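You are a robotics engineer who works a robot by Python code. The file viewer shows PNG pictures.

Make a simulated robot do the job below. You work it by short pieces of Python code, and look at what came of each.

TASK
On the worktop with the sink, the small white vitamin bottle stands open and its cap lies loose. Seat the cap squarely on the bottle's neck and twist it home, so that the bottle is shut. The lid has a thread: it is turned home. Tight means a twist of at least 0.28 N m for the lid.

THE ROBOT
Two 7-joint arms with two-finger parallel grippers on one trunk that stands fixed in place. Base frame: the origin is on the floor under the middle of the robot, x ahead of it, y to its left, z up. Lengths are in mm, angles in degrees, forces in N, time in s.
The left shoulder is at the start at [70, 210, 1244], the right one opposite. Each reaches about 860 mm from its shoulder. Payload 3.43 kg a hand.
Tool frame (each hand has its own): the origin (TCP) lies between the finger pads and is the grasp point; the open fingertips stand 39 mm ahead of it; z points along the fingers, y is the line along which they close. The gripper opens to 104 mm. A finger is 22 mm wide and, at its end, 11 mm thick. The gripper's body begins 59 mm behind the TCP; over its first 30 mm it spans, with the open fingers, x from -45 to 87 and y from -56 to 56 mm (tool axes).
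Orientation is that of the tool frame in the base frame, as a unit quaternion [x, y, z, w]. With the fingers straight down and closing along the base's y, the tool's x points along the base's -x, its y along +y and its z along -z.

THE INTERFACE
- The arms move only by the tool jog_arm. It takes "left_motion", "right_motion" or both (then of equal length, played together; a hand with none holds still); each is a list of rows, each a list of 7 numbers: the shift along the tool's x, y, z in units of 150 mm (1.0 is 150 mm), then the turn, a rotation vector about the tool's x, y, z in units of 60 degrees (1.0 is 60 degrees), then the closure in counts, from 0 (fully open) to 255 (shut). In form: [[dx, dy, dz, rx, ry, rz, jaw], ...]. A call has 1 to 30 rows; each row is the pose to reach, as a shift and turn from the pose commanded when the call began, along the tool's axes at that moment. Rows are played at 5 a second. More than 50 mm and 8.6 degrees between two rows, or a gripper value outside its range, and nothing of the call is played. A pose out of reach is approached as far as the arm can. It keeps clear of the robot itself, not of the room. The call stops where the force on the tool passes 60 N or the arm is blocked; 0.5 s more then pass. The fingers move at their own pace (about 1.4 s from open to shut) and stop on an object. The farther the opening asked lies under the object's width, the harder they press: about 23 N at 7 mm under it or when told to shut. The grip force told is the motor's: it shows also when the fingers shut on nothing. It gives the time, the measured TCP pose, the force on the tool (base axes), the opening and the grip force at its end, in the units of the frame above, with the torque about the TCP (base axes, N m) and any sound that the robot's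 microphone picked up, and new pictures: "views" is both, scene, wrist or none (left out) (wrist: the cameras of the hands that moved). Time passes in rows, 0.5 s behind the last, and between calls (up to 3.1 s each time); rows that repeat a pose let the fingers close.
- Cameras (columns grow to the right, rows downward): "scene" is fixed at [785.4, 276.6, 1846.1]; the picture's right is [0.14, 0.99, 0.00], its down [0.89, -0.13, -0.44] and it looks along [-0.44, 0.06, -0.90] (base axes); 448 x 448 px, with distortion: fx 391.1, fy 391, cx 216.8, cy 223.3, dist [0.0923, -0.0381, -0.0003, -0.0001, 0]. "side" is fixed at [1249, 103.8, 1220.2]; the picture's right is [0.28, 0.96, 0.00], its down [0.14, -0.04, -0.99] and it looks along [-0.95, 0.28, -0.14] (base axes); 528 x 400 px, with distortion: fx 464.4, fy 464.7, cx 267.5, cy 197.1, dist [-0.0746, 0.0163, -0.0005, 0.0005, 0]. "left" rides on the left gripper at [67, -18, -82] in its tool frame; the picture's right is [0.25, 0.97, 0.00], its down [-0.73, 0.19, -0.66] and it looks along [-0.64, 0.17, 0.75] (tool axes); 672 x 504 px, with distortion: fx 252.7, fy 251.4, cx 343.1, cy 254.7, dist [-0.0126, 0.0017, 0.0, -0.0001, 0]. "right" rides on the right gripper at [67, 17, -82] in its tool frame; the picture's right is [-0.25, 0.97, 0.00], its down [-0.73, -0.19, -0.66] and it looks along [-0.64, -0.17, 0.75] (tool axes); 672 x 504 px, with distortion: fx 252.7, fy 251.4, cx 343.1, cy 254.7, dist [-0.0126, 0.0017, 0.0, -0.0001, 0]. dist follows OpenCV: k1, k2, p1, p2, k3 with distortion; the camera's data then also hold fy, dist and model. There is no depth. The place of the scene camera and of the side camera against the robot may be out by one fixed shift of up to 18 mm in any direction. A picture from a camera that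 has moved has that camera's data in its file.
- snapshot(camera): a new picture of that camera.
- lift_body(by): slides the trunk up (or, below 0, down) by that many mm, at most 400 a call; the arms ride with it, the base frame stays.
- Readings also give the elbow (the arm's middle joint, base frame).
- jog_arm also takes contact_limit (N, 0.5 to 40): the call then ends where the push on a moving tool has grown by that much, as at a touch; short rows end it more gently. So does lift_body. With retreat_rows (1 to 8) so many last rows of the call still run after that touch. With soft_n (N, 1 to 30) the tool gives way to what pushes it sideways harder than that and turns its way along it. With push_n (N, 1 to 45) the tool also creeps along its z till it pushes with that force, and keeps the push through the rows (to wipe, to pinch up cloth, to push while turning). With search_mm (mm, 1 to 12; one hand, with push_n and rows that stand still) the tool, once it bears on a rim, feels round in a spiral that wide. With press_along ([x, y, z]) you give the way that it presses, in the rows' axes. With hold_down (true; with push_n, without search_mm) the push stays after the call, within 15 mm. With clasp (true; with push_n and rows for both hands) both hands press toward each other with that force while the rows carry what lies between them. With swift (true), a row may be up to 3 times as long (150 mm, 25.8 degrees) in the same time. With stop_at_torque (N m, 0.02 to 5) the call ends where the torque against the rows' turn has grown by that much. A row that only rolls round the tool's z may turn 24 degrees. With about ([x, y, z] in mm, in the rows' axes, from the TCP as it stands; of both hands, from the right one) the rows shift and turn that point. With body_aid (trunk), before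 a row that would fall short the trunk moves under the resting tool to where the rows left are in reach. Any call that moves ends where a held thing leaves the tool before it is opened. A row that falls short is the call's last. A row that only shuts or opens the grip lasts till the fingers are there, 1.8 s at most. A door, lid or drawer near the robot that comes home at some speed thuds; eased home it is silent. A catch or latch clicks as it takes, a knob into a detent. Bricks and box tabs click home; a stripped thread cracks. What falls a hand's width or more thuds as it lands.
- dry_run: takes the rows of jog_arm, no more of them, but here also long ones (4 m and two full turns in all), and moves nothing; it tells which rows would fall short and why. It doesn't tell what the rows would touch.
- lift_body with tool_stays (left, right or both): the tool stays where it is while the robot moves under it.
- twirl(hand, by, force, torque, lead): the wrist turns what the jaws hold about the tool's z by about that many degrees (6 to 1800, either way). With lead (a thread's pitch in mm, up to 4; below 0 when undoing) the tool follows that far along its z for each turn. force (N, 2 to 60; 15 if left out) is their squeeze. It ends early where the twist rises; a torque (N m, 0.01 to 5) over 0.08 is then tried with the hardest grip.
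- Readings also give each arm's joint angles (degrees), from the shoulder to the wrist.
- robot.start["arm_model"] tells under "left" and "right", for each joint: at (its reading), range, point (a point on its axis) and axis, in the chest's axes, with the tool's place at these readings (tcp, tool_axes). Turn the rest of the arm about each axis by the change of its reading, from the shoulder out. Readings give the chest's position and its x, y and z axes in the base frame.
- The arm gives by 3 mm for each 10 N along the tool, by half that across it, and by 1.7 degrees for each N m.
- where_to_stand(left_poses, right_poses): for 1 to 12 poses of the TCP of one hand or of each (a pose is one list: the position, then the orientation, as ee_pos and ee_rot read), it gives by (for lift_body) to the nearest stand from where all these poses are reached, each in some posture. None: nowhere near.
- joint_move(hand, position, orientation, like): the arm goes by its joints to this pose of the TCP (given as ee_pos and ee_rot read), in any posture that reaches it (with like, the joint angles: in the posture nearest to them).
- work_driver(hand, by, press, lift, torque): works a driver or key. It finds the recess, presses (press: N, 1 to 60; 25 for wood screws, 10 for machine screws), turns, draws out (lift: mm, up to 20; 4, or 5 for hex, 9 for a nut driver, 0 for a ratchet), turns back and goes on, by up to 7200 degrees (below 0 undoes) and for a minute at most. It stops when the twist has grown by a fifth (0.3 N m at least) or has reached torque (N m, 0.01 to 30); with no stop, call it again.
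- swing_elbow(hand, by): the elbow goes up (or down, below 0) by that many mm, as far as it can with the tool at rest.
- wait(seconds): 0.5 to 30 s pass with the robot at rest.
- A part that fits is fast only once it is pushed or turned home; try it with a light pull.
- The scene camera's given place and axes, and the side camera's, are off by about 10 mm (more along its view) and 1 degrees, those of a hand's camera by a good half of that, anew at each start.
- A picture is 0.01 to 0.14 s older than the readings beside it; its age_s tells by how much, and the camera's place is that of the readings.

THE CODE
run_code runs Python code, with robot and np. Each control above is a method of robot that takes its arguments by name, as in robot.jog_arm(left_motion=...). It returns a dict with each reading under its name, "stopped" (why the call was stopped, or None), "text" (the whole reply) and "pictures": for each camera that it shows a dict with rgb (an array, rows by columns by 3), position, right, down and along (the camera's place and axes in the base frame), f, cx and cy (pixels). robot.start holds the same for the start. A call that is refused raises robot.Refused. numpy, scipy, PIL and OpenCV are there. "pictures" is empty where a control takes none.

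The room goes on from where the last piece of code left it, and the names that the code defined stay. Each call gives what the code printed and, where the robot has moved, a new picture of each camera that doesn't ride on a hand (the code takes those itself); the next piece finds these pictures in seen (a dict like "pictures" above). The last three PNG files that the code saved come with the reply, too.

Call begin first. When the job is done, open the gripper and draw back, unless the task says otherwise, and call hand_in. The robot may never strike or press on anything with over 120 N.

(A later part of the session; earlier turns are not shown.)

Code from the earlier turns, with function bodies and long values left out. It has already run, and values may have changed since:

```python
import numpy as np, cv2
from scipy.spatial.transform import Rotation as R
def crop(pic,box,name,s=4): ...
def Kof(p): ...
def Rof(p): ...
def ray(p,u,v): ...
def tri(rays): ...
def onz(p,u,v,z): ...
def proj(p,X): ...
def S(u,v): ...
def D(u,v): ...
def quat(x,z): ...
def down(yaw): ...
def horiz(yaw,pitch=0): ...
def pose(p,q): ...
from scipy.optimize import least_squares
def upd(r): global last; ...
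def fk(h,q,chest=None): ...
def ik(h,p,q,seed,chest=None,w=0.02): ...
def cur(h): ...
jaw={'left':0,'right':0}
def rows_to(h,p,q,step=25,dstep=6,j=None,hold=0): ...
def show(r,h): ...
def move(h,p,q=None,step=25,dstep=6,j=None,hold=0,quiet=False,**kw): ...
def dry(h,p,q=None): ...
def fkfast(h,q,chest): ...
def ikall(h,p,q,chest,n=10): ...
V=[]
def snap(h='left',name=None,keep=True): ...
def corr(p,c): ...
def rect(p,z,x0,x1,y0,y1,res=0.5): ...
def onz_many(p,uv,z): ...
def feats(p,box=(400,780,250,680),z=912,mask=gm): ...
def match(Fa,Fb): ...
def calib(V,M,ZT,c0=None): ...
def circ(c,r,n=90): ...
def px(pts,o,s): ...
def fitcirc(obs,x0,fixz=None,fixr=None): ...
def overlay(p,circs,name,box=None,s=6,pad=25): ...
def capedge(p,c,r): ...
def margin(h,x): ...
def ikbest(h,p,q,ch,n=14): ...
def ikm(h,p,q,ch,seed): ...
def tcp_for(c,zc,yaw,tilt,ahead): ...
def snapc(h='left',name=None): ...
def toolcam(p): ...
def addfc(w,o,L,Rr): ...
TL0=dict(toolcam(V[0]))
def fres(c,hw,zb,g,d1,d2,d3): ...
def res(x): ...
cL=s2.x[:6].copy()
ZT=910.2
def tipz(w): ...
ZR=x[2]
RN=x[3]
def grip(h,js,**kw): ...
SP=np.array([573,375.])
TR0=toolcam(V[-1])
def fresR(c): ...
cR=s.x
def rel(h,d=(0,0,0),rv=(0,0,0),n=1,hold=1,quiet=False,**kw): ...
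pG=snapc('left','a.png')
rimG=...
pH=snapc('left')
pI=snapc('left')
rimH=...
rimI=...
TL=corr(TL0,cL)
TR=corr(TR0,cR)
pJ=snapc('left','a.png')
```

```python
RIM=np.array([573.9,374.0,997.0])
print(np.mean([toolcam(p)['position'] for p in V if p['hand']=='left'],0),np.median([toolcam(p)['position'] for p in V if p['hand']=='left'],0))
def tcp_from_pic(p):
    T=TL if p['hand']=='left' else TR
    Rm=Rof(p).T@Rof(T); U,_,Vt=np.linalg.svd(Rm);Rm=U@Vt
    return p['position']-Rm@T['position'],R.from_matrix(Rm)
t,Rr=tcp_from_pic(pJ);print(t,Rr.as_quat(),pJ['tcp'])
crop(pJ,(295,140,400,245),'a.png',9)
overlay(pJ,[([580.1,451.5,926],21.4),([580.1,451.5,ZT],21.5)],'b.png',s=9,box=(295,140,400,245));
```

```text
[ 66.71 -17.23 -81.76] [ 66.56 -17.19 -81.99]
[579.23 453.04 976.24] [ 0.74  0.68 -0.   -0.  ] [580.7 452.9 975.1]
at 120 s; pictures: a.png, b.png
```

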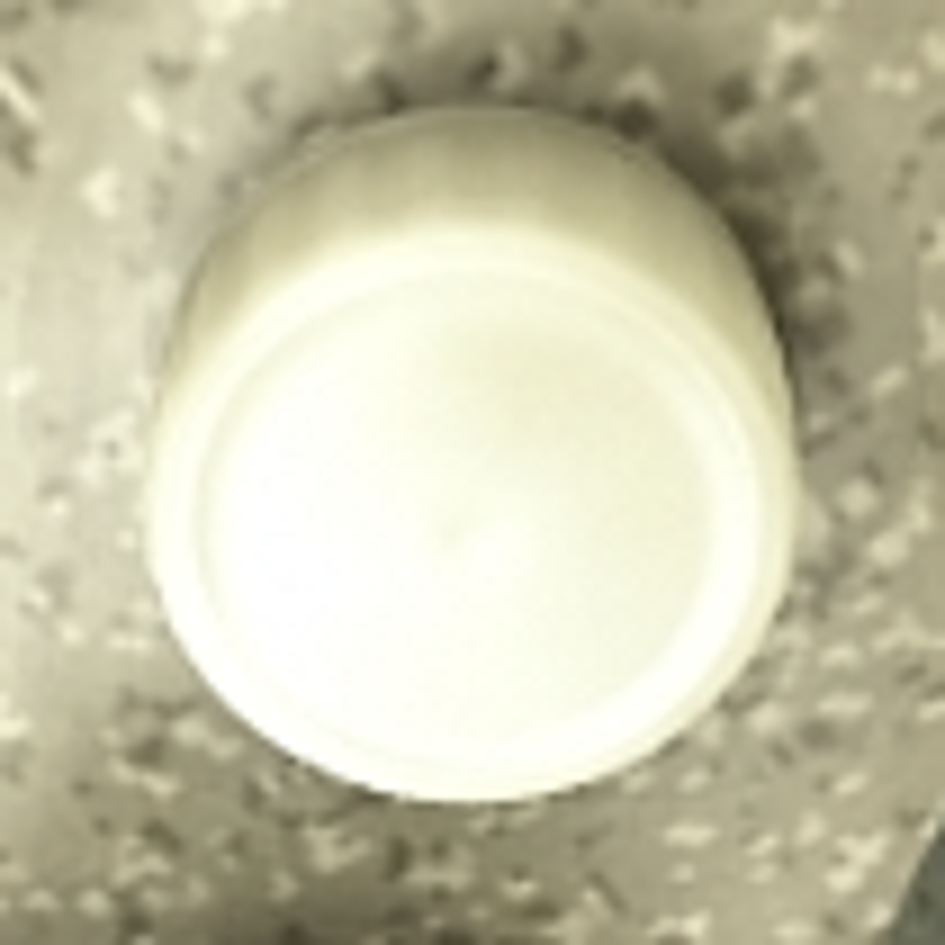

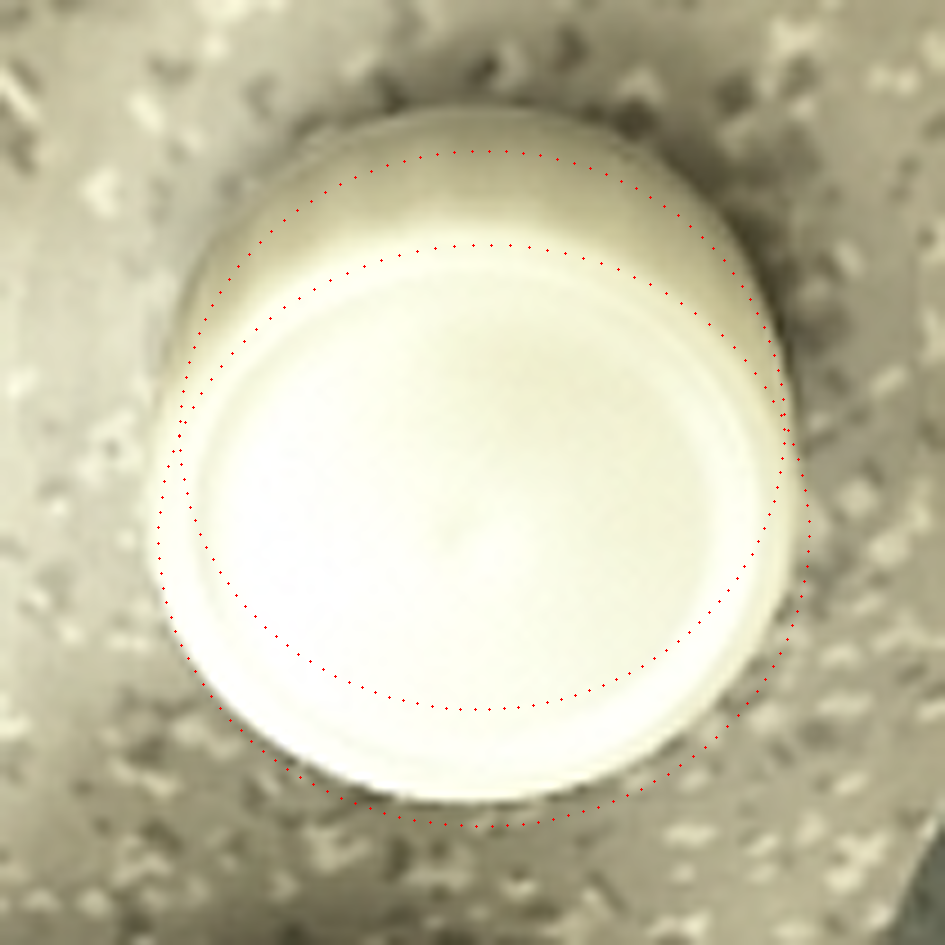

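```python
def cdist(p,uv,c,r):
    C=proj(p,circ(c,r,1440));uv=np.array(uv)
    k=np.linalg.norm(uv[:,None]-C[None],axis=2).argmin(1)
    T=C[(k+1)%1440]-C[k-1];T/=np.linalg.norm(T,axis=1)[:,None];e=uv-C[k]
    return T[:,0]*e[:,1]-T[:,1]*e[:,0]
bot=px([(170,345),(215,240),(300,152),(390,114),(470,104),(560,114),(650,155),(735,240),(783,345)],(295,140),9)
top=px([(146,540),(170,635),(240,725),(340,782),(465,802),(580,782),(690,722),(765,625),(797,520)],(295,140),9)
def fitcap(bot,top,r=21.6,x0=(0,0,66,16)):
    s=least_squares(lambda x:np.r_[cdist(TL,bot,x[:3],r+.2),cdist(TL,top,[x[0],x[1],x[2]-x[3]],r-.3)],np.array(x0,float)+.01,x_scale=1,diff_step=1e-3)
    return s.x,np.sqrt(np.mean(s.fun**2))
for r_ in (21.2,21.6,22): print(r_,fitcap(bot,top,r_))
rel('left',(0,0,18),n=4,hold=2)
pK=snapc('left'); print(tcp_from_pic(pK)[0]); crop(pK,(295,150,405,260),'a.png',9)
```

```text
21.2 (array([ 1.98, -0.51, 63.93, 16.9 ]), np.float64(0.40710472532982506))
21.6 (array([ 0.7 , -0.15, 66.73, 17.21]), np.float64(0.40778040272338967))
22 (array([-0.57,  0.21, 69.52, 17.52]), np.float64(0.40845651495930574))
left t 121.7 pos [580.2, 451.9, 957.8] rot [0.736, 0.677, -0.001, -0.002] F [0.3, -0.4, -1.1] T [-0.01, -0.01, 0.02] w 59.2 g 0.2 q [117.2, 10.4, 131.4, 65.6, 56.3, 42.8, 96.1] el [388.5, 297.4, 1284.4] stopped: None
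[578.81 450.98 958.53]
at 122 s; pictures: scene, side, a.png
```

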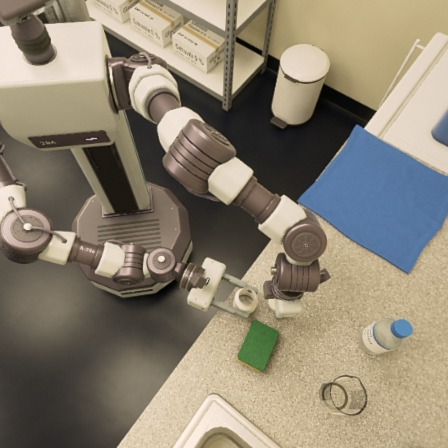

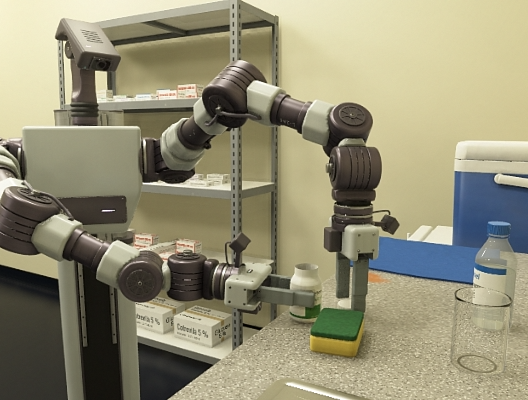

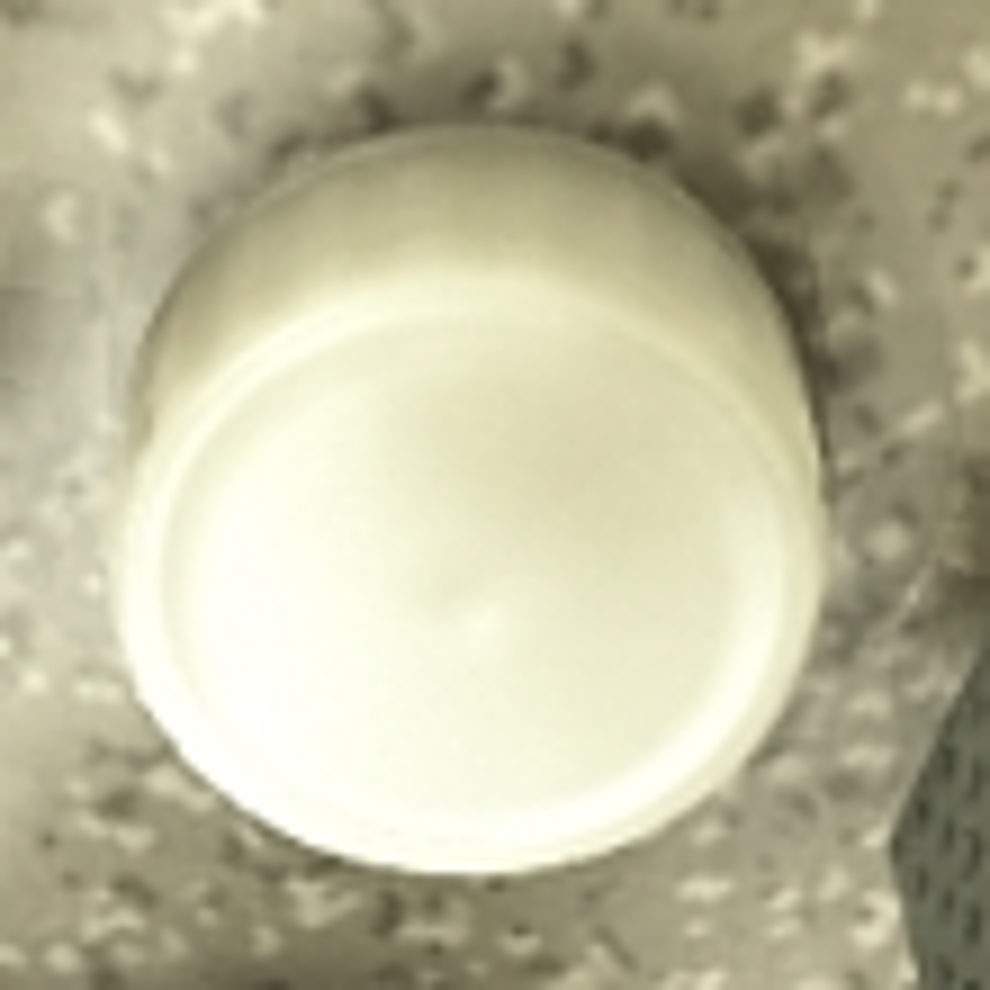

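```python
bot=px([(137,375),(185,272),(275,182),(380,137),(480,124),(580,137),(670,182),(760,275),(808,390)],(295,150),9)
top=px([(114,600),(140,700),(220,795),(330,853),(465,876),(590,853),(705,790),(790,685),(826,570)],(295,150),9)
for r_ in (21.2,21.45,21.7): print(r_,fitcap(bot,top,r_,(0,0,48,17)))
x,_=fitcap(bot,top,21.45,(0,0,48,17))
grip('left',[126,126])
r=rel('left',(x[0],x[1],x[2]-32.3),n=8,hold=2,contact_limit=3)
pK=snapc('left'); print(tcp_from_pic(pK)[0]); crop(pK,(280,160,420,280),'a.png',8)
```

```text
21.2 (array([ 1.26, -0.65, 46.84, 16.99]), np.float64(0.4312400341289355))
21.45 (array([ 0.46, -0.42, 48.4 , 17.19]), np.float64(0.43223330447718183))
21.7 (array([-0.35, -0.2 , 49.94, 17.39]), np.float64(0.4332165458624149))
left t 122.5 pos [579.8, 451.9, 957.7] rot [0.737, 0.675, -0.002, -0.001] F [0.8, 0.5, -0.5] T [0.01, 0.01, 0.01] w 51.8 g 0.2 q [117.3, 10.5, 131.3, 65.7, 56.4, 42.6, 95.8] el [388.5, 297.4, 1284.4] stopped: None
left t 124.7 pos [579.5, 451.9, 941.2] rot [0.737, 0.675, -0.002, -0.001] F [0.6, 0.0, 0.8] T [0.01, 0.02, 0.01] w 51.8 g 0.1 q [115.6, 10.4, 131.4, 66.0, 55.7, 40.8, 95.3] el [388.6, 297.5, 1279.0] stopped: None
[579.12 452.14 941.51]
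at 125 s; pictures: scene, side, a.png
```

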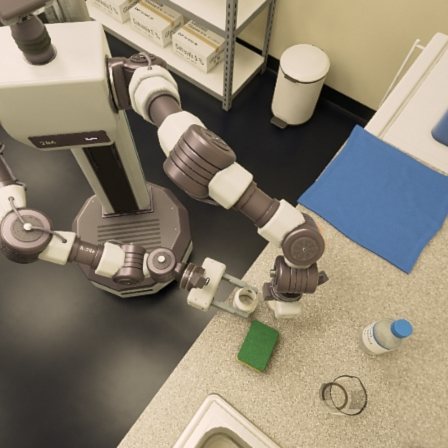

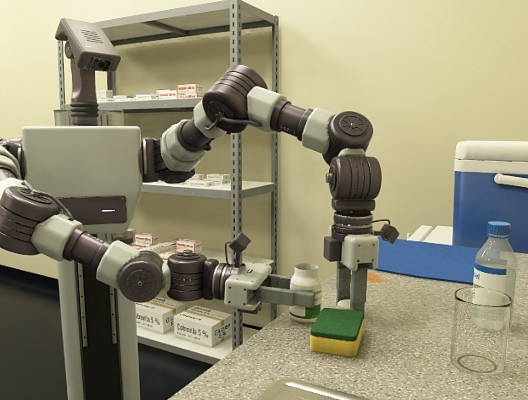

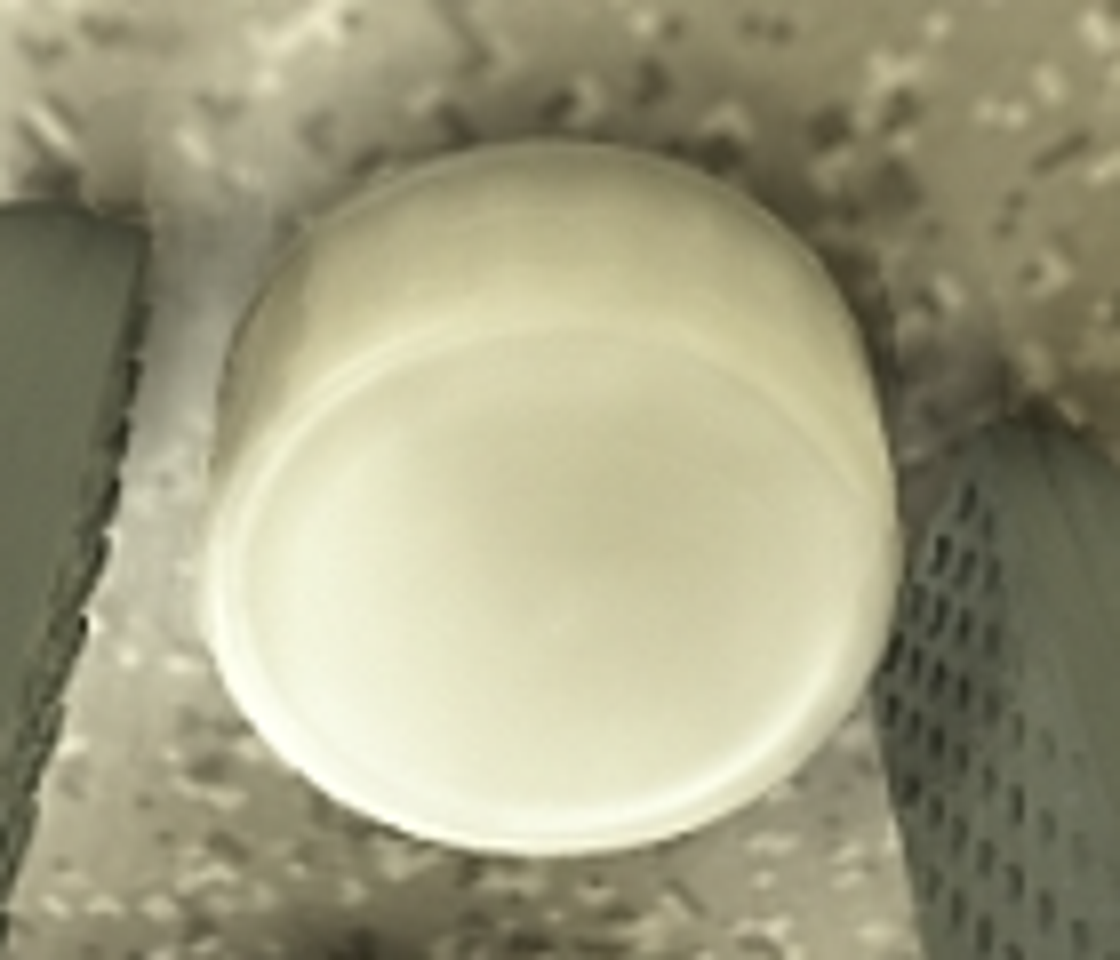

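```python
bot=px([(222,385),(262,290),(350,200),(450,155),(560,140),(660,155),(755,205),(840,305),(880,420)],(280,160),8)
top=px([(206,600),(232,690),(310,780),(420,838),(545,857),(670,835),(780,775),(865,680),(902,560)],(280,160),8)
for r_ in (21.2,21.45,21.7): print(r_,fitcap(bot,top,r_,(0,0,32,17)))
grip('left',[138,145,151,157,164,172,178,178])
pL=snapc('left'); crop(pL,(280,160,420,280),'a.png',8)
```

```text
21.2 (array([ 0.97,  0.13, 30.53, 16.73]), np.float64(0.4423857180651658))
21.45 (array([ 0.16,  0.36, 31.88, 16.93]), np.float64(0.443898597799275))
21.7 (array([-0.64,  0.59, 33.23, 17.12]), np.float64(0.44539016201067594))
left t 127.1 pos [579.0, 451.7, 941.1] rot [0.737, 0.676, 0.002, 0.0] F [1.3, -0.4, -0.4] T [0.02, 0.03, 0.02] w 43.7 g 22.9 q [115.7, 10.0, 130.9, 66.8, 55.6, 40.0, 94.9] el [388.7, 291.6, 1277.2] stopped: None
at 127 s; pictures: scene, side, a.png
```

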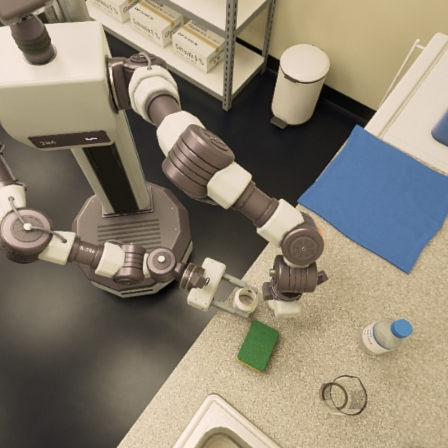

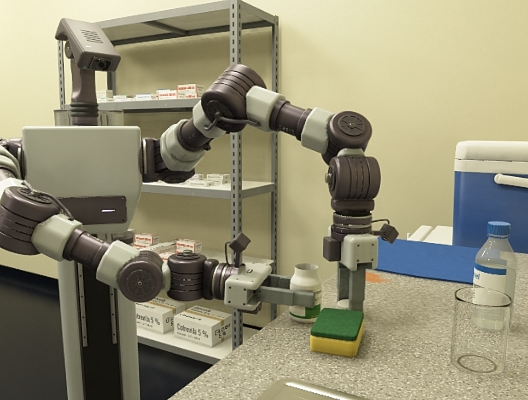

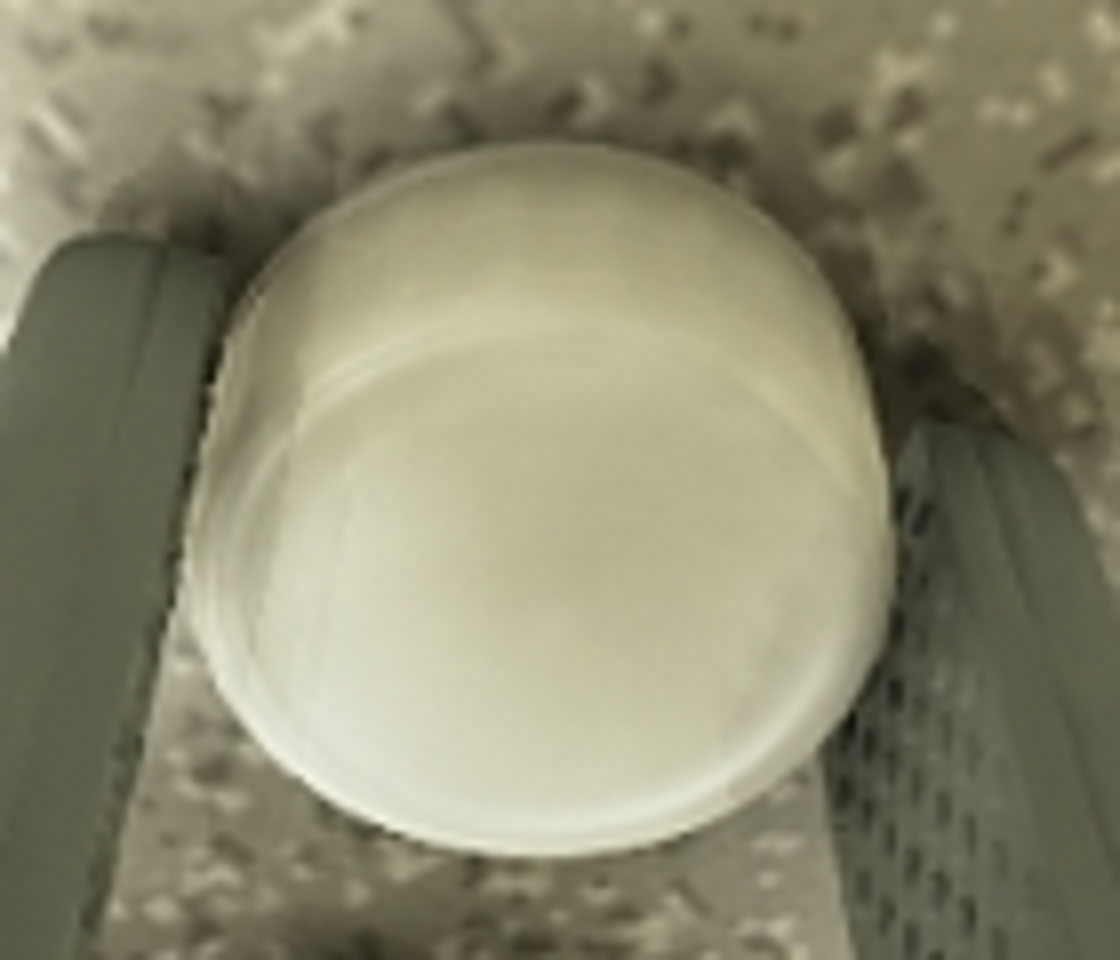

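```python
rel('left',(0,0,-20),n=4,hold=0)
p0,_=cur('left')
move('left',[580,452,1047],down(-95),step=12)
move('left',[RIM[0],RIM[1],1045],down(-60),step=12,hold=2)
pM=snapc('left','a.png');pR4=snapc('right','b.png')
print(tcp_from_pic(pM)[0],tcp_from_pic(pM)[1].apply([0,0,1])*57.3)
crop(pM,(280,160,420,280),'c.png',8)
```

```text
left t 128.4 pos [579.6, 452.1, 961.0] rot [0.737, 0.676, 0.002, 0.0] F [0.0, 0.9, 0.7] T [0.01, 0.0, 0.03] w 43.7 g 22.4 q [117.7, 10.2, 131.0, 66.1, 56.4, 42.4, 95.7] el [386.1, 296.4, 1288.6] stopped: None
left t 131.2 pos [580.3, 451.5, 1046.2] rot [0.737, 0.676, -0.001, -0.003] F [-0.4, 0.7, -0.4] T [-0.01, -0.02, 0.0] w 43.7 g 22.7 q [126.3, 12.9, 134.1, 60.5, 59.2, 55.8, 100.3] el [357.5, 311.3, 1331.8] stopped: None
left t 133.2 pos [572.8, 374.2, 1045.7] rot [0.5, 0.866, -0.004, 0.0] F [-0.2, 0.0, -0.5] T [-0.02, -0.01, -0.01] w 43.7 g 22.7 q [129.7, 1.0, 134.1, 75.3, 56.6, 49.1, 134.8] el [352.3, 237.1, 1354.1] stopped: None
[ 572.27  376.28 1045.66] [ -0.23  -0.24 -57.3 ]
at 133 s; pictures: scene, side, a.png, b.png, c.png
```

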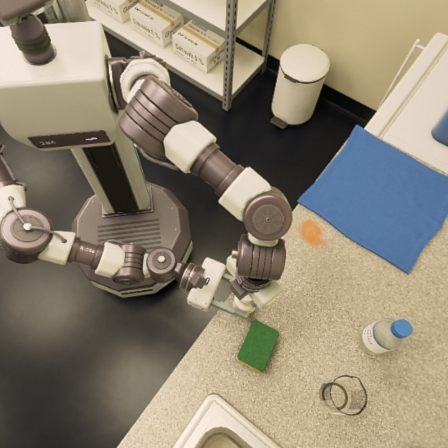

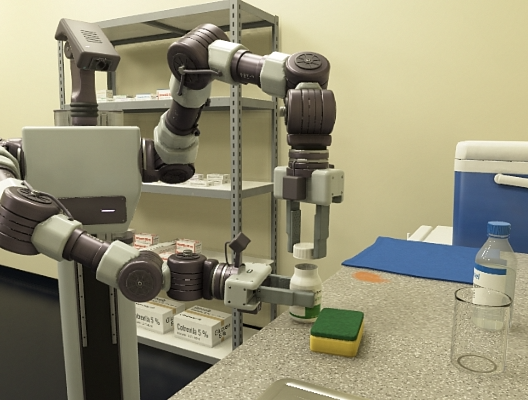

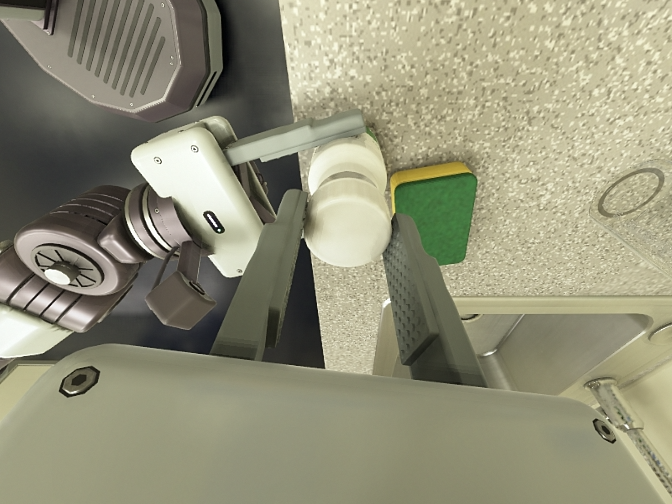

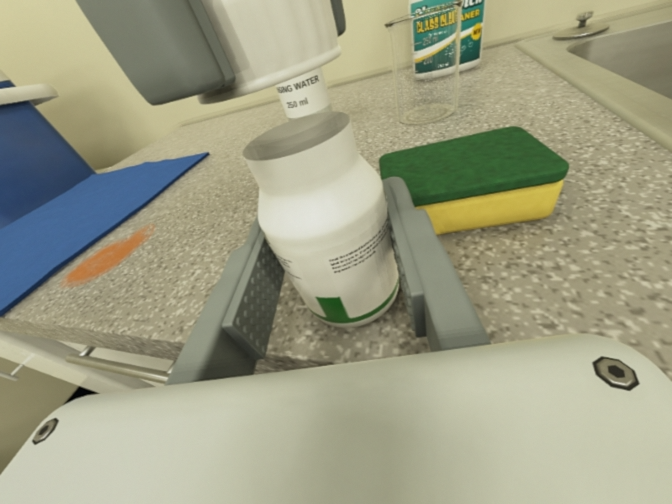

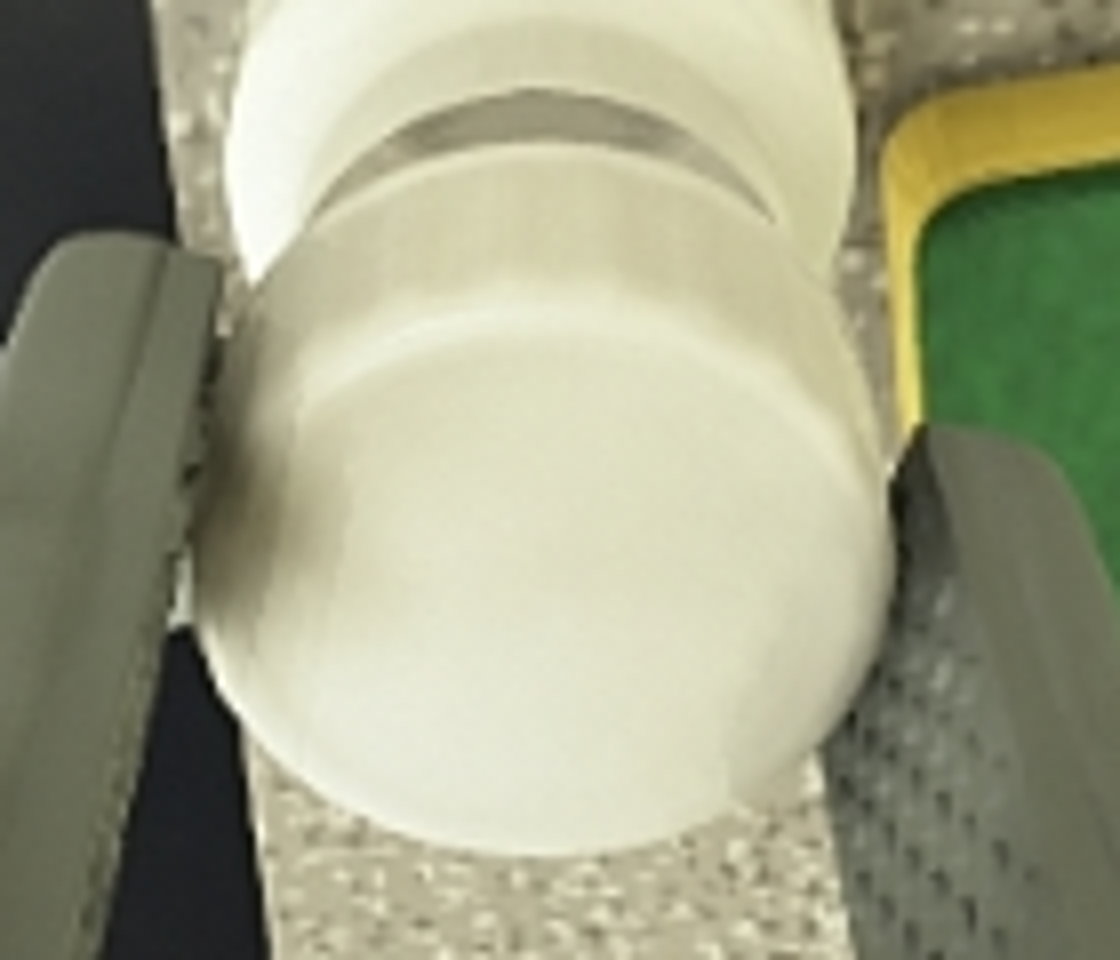

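```python
arc=px([(312,216),(350,170),(400,128),(470,97),(540,87),(610,98),(680,128),(735,170),(775,218)],(280,160),8)
for z in (47.7,48.7,49.7):
    s=least_squares(lambda x:cdist(TL,arc,[x[0],x[1],z],18.9),[.1,.1],diff_step=1e-2);print(z,s.x,np.sqrt(np.mean(s.fun**2)))
crop(pR4,(180,0,390,200),'a.png',5)
```

```text
47.7 [-0.44  0.26] 0.2584242985676421
48.7 [-0.8   0.37] 0.23763991853545915
49.7 [-1.16  0.48] 0.22935543557800792
at 133 s; pictures: a.png
```

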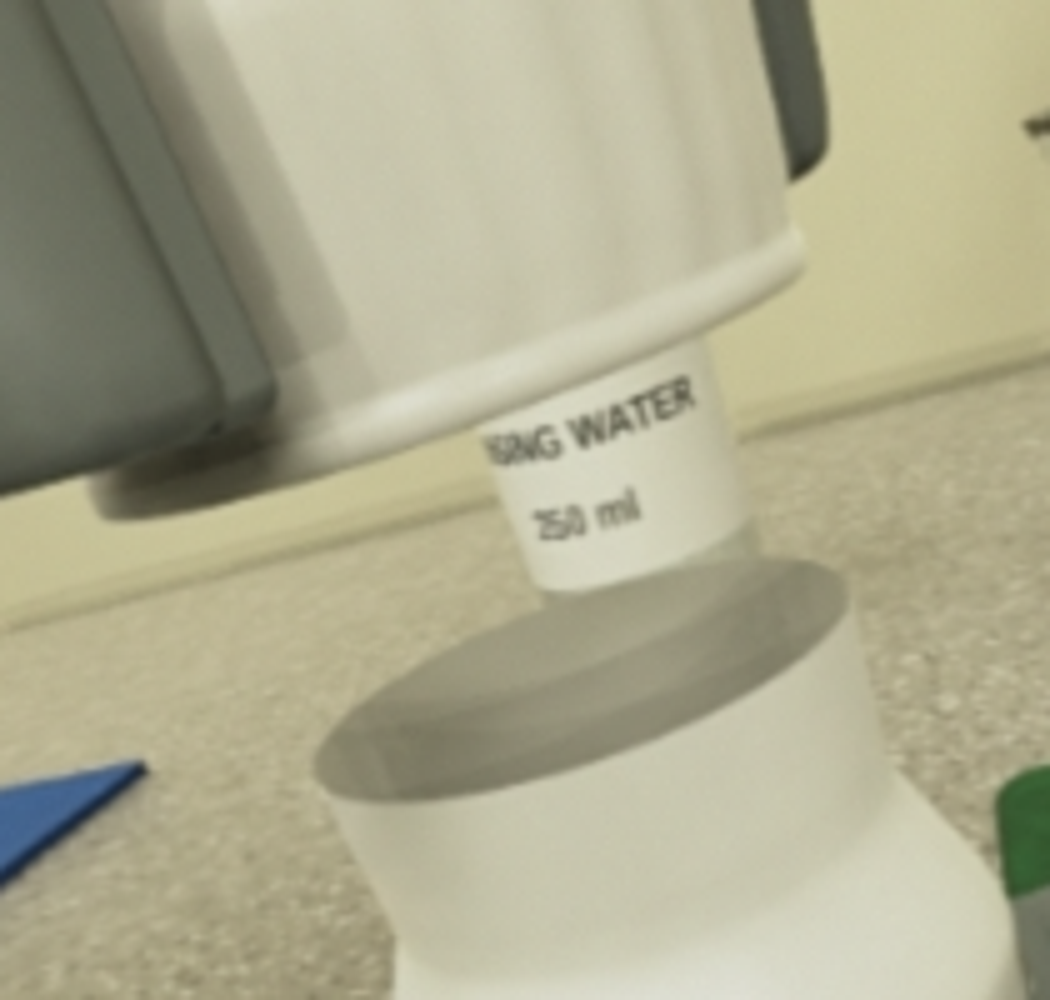

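```python
rimR=px([(313,765),(345,712),(430,655),(540,607),(680,567),(780,558),(830,568),(851,595),(820,645),(720,712),(600,763),(480,795),(390,803),(335,792)],(180,0),5)
xr,e=fitcirc([(pR4,rimR)],[*RIM,19.1],fixr=19.1);print('rim by right cam',xr,e)
rel('left',(-1.1,.4,14),n=7,hold=2,contact_limit=2.5)
pM=snapc('left');pR5=snapc('right')
crop(pR5,(190,10,400,210),'a.png',5);crop(pM,(280,130,420,280),'b.png',7)
print(tcp_from_pic(pM)[0],tcp_from_pic(pM)[1].apply([0,0,1])*57.3)
```

```text
rim by right cam [574.93 372.98 997.05  19.1 ] 0.3587116792536244
left t 135.6 pos [573.8, 374.6, 1031.4] rot [0.5, 0.866, -0.002, 0.003] F [-0.3, 0.3, -0.2] T [-0.05, 0.0, -0.02] w 43.7 g 22.6 q [127.6, 0.0, 131.7, 75.7, 58.8, 45.7, 135.4] el [363.1, 230.2, 1343.8] stopped: None
[ 573.7   374.09 1031.94] [  0.22  -0.36 -57.3 ]
at 136 s; pictures: scene, side, a.png, b.png
```

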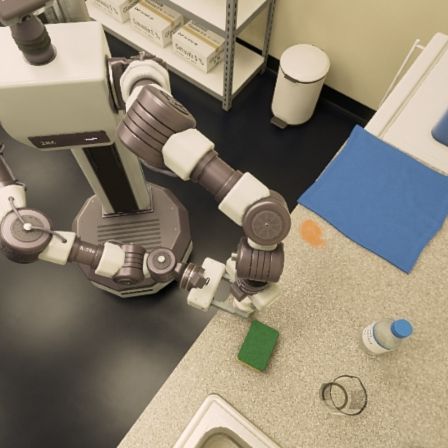

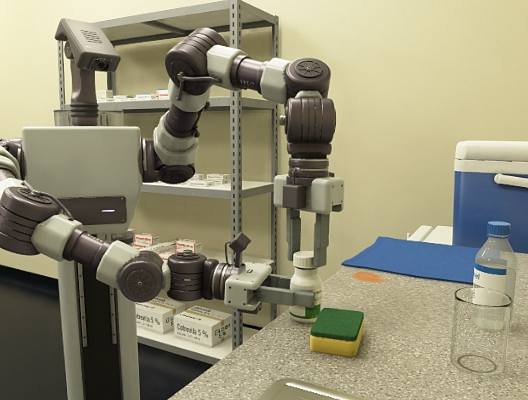

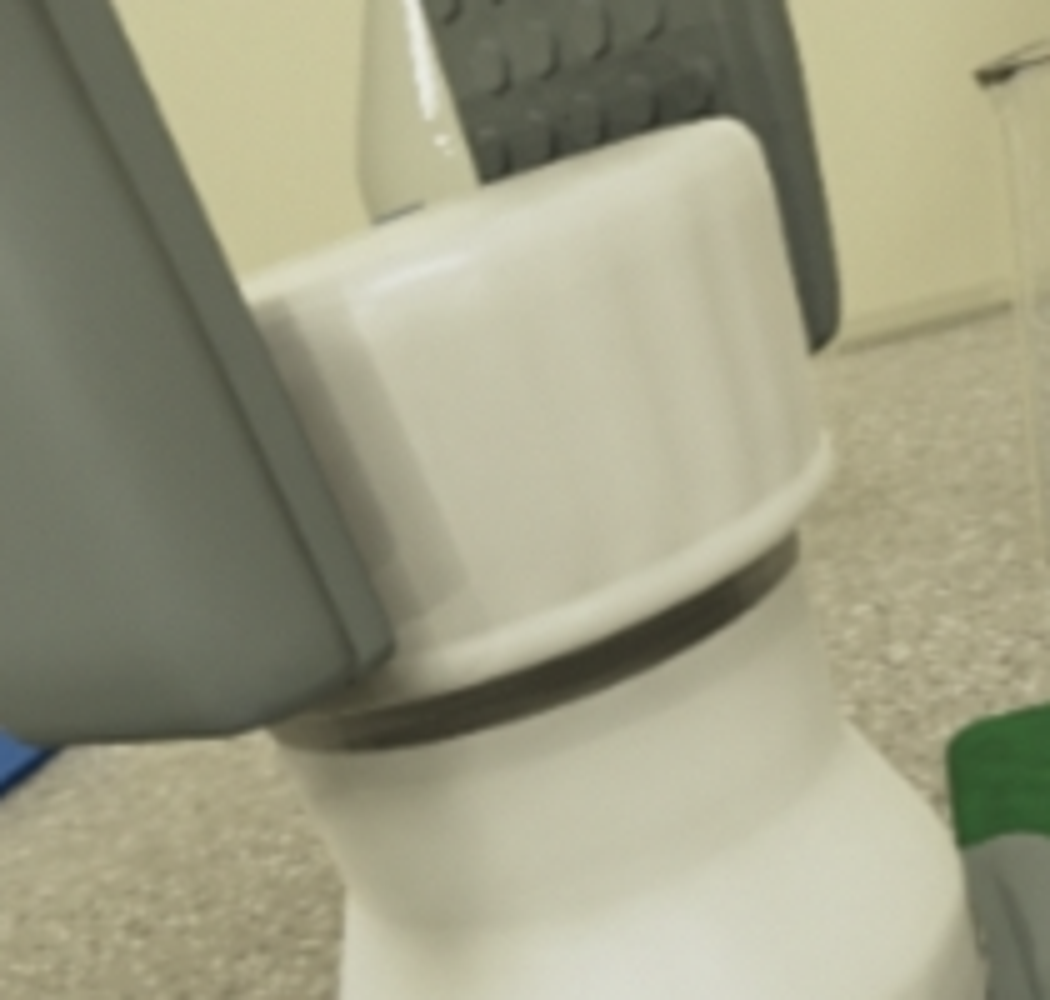

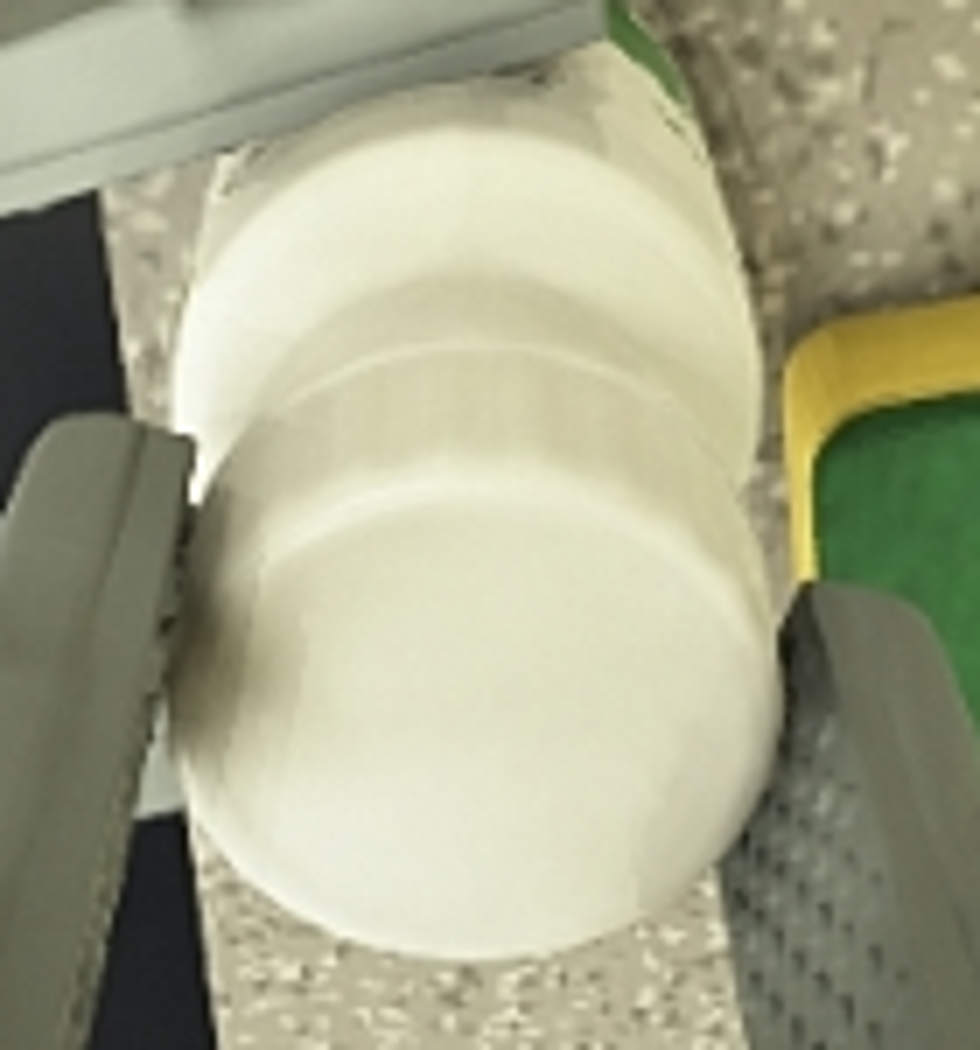

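```python
r=rel('left',(0,0,18),n=24,hold=0,contact_limit=3)
r=upd(robot.wait(seconds=.8));show(r,'left');show(r,'right');print(r['left_mean force'],r['right_mean force'])
pM=snapc('left');pR6=snapc('right')
crop(pR6,(190,40,400,240),'a.png',5);crop(pM,(280,130,420,280),'b.png',7)
print(tcp_from_pic(pM)[0])
```

```text
left t 138.7 pos [573.4, 374.4, 1026.6] rot [0.501, 0.865, -0.003, 0.002] F [-0.4, 0.6, 0.2] T [0.02, 0.09, -0.02] w 43.7 g 22.6 q [126.9, 0.1, 131.8, 75.8, 58.5, 45.1, 135.2] el [365.0, 233.3, 1342.5] stopped: stopped in row 13 (left hand): the force on the tool changed by as much as was asked; the commanded pose now lies on the row's line, as far along as the tool got
left t 139.5 pos [573.4, 374.4, 1026.6] rot [0.501, 0.865, -0.003, 0.002] F [0.3, 1.2, -0.7] T [0.04, 0.08, -0.03] w 43.7 g 22.3 q [126.9, 0.0, 131.8, 75.9, 58.5, 45.0, 135.1] el [364.4, 232.3, 1342.9] stopped: None
right t 139.5 pos [568.5, 364.0, 954.2] rot [0.629, 0.358, 0.6, -0.34] F [0.0, 0.3, 0.9] T [0.05, -0.08, 0.04] w 50.2 g 21.7 q [78.2, -17.3, -116.2, 61.7, 22.2, -22.6, -88.8] el [392.3, -79.4, 1063.6] stopped: None
[-0.52, 0.2, 0.2] [0.72, -0.23, 1.24]
[ 574.13  374.61 1025.74]
at 140 s; pictures: scene, side, a.png, b.png
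```

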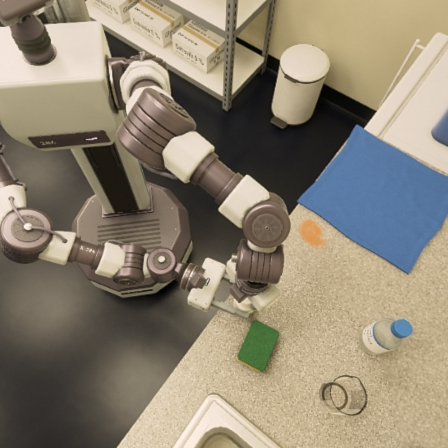

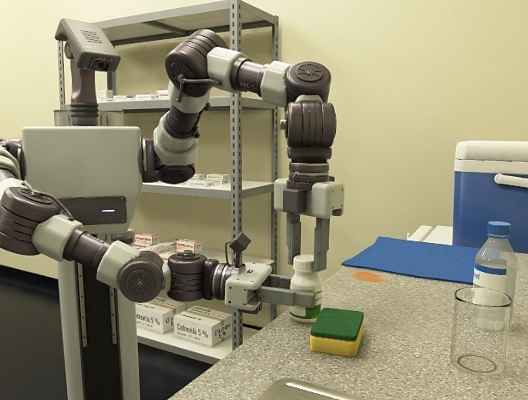

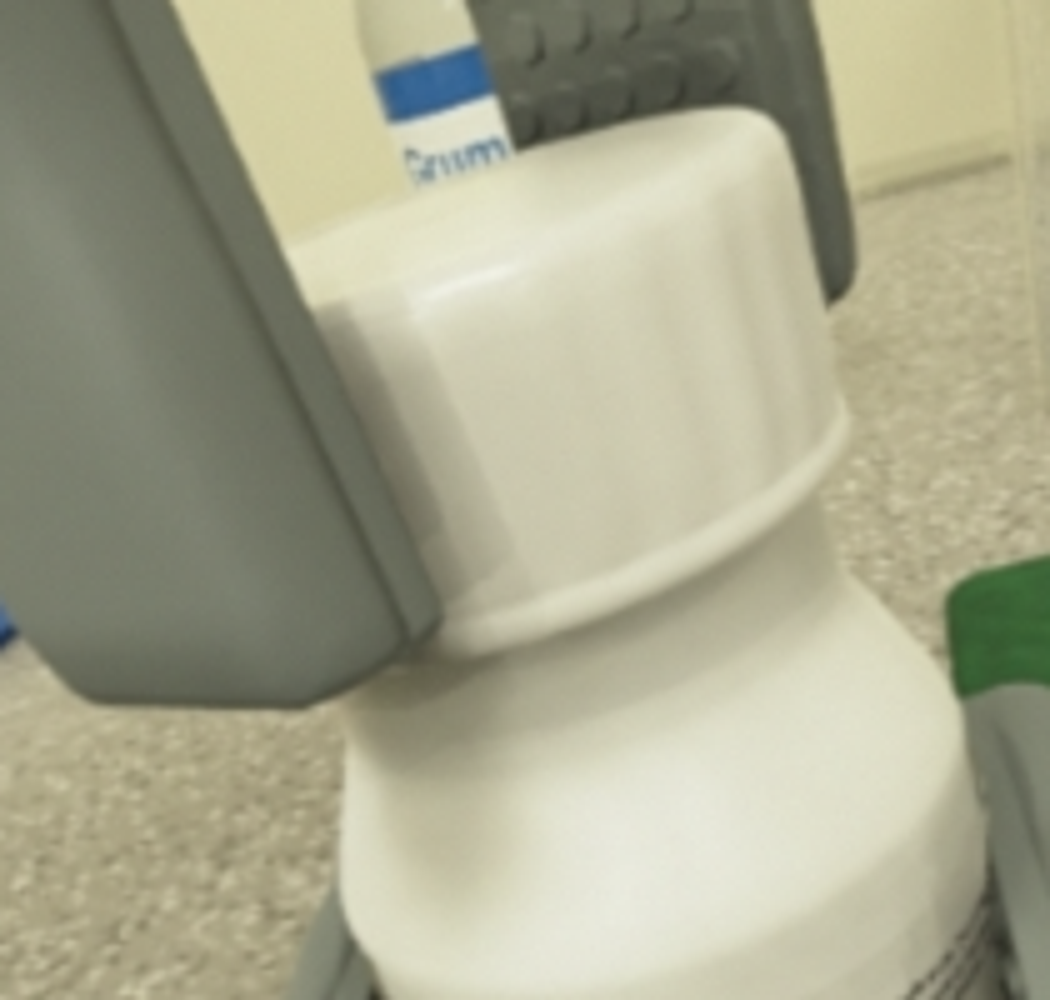

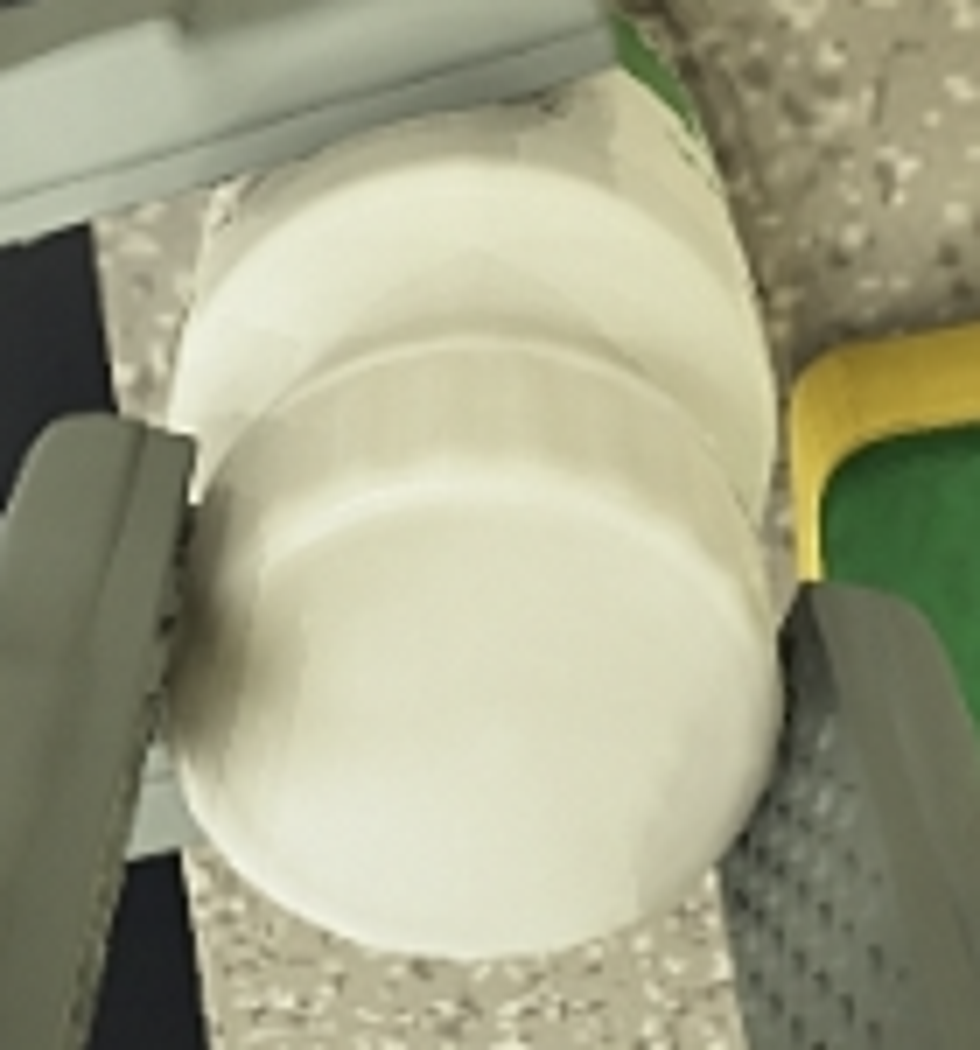

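```python
r=upd(robot.jog_arm(left_motion=[[0,0,0,0,0,0,jaw['left']]]*8,push_n=5))
print(r['text'])
pR7=snapc('right');crop(pR7,(190,40,400,240),'a.png',5)
```

```text
time_s: 141.3
left_ee_pos: [573.3, 374.4, 1026.5]
left_ee_rot: [0.501, 0.865, -0.003, 0.002]
left_wrist_force: [0.1, -0.7, 4.2]
left_mean force: [-0.62, -0.14, 4.8]
left_torque: [-0.04, 0.15, -0.02]
left_width: 43.7
left_gripper_force: 22.8
left_joint angles: [126.8, 0.1, 131.8, 75.7, 58.5, 45.1, 135.1]
left_elbow: [367.6, 234.4, 1344.6]
right_ee_pos: [568.5, 364.0, 954.2]
right_ee_rot: [0.63, 0.358, 0.6, -0.339]
right_wrist_force: [-0.2, 0.2, 0.1]
right_mean force: [0.42, 0.36, 0.41]
right_torque: [0.04, -0.15, -0.04]
right_width: 50.2
right_gripper_force: 21.9
right_joint angles: [78.1, -17.4, -116.2, 61.5, 22.2, -22.5, -88.7]
right_elbow: [392.3, -79.4, 1063.6]
left joints allow a turn about the tool's z of: [320.0, -50.0]
trunk travel left (down, up): [-641.0, 299.0]
chest position: [4.4, 3.0, 1145.2]
chest axes: [[1.0, 0.0, -0.004], [0.0, 1.0, -0.0016], [0.004, 0.0016, 1.0]]
at 141 s; pictures: scene, side, a.png
```

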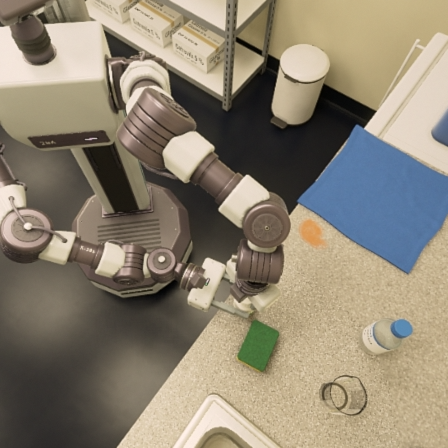

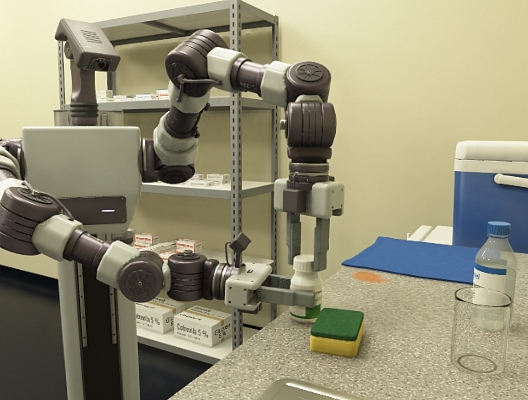

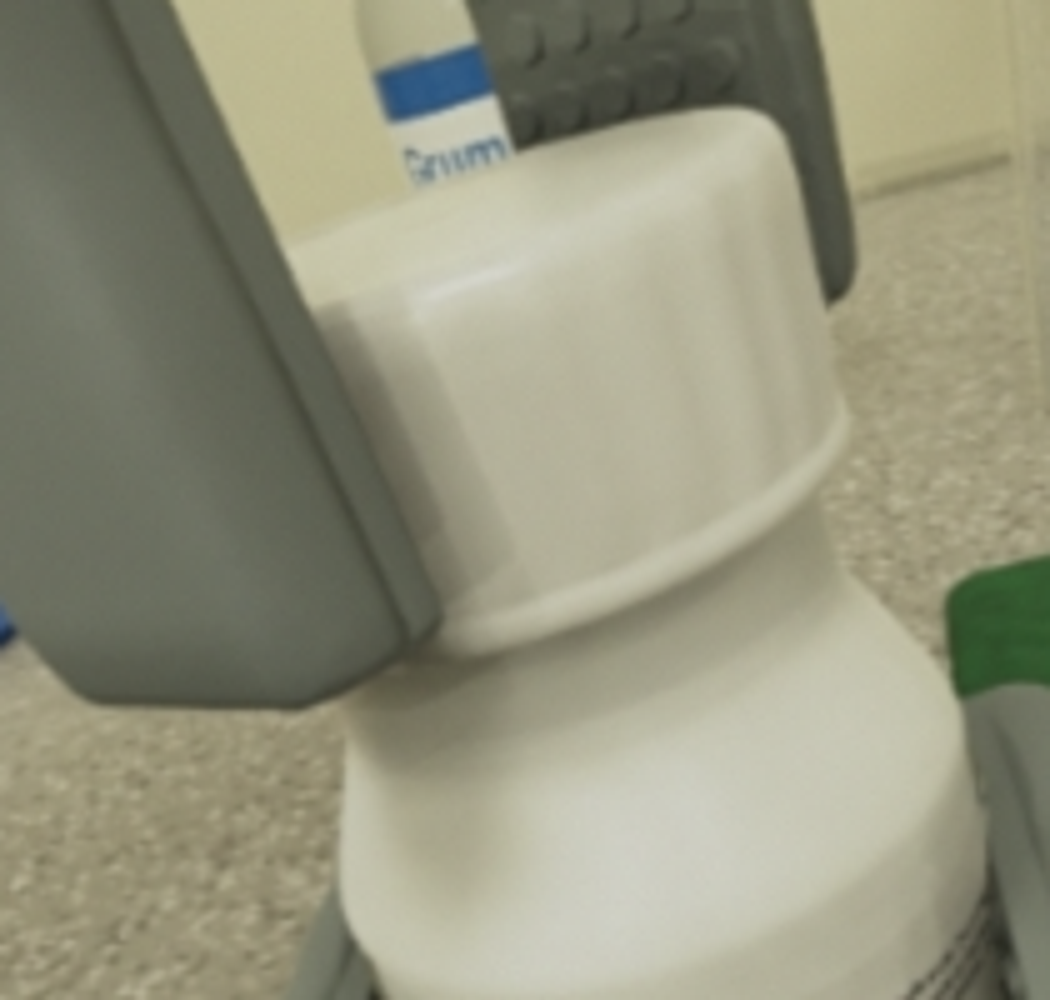

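```python
def turn(deg,n,push=4,tq=.15,**kw):
    rows=[[0,0,0,0,0,float(deg*k/n/60),jaw['left']] for k in range(1,n+1)]
    rows+=[rows[-1]]*2
    if push: kw['push_n']=push
    r=upd(robot.jog_arm(left_motion=rows,stop_at_torque=tq,**kw))
    show(r,'left');show(r,'right');print('yaw',yawof('left'),[l for l in r['text'].split('\n') if 'sound' in l or 'allow' in l or 'heard' in l]);return r
def yawof(h):
    x=cur(h)[1].apply([-1,0,0]);return round(float(np.degrees(np.arctan2(x[1],x[0]))),1)
r=turn(90,18)
pR7=snapc('right');crop(pR7,(190,40,400,240),'a.png',5)
```

```text
left t 145.6 pos [573.9, 374.1, 1025.2] rot [0.966, 0.257, -0.001, 0.001] F [1.5, -0.3, 2.3] T [0.06, 0.2, -0.01] w 43.7 g 22.9 q [118.8, -3.1, 114.8, 69.4, 79.1, 34.7, 56.4] el [388.9, 217.5, 1306.1] stopped: None
right t 145.6 pos [568.7, 363.8, 954.3] rot [0.63, 0.358, 0.601, -0.338] F [0.6, 0.1, 1.6] T [-0.12, -0.1, -0.08] w 50.2 g 22.1 q [78.2, -17.4, -116.2, 61.7, 22.1, -22.7, -88.8] el [392.3, -79.4, 1063.6] stopped: None
yaw -150.2 ["left joints allow a turn about the tool's z of: [230.0, -140.0]"]
at 146 s; pictures: scene, side, a.png
```

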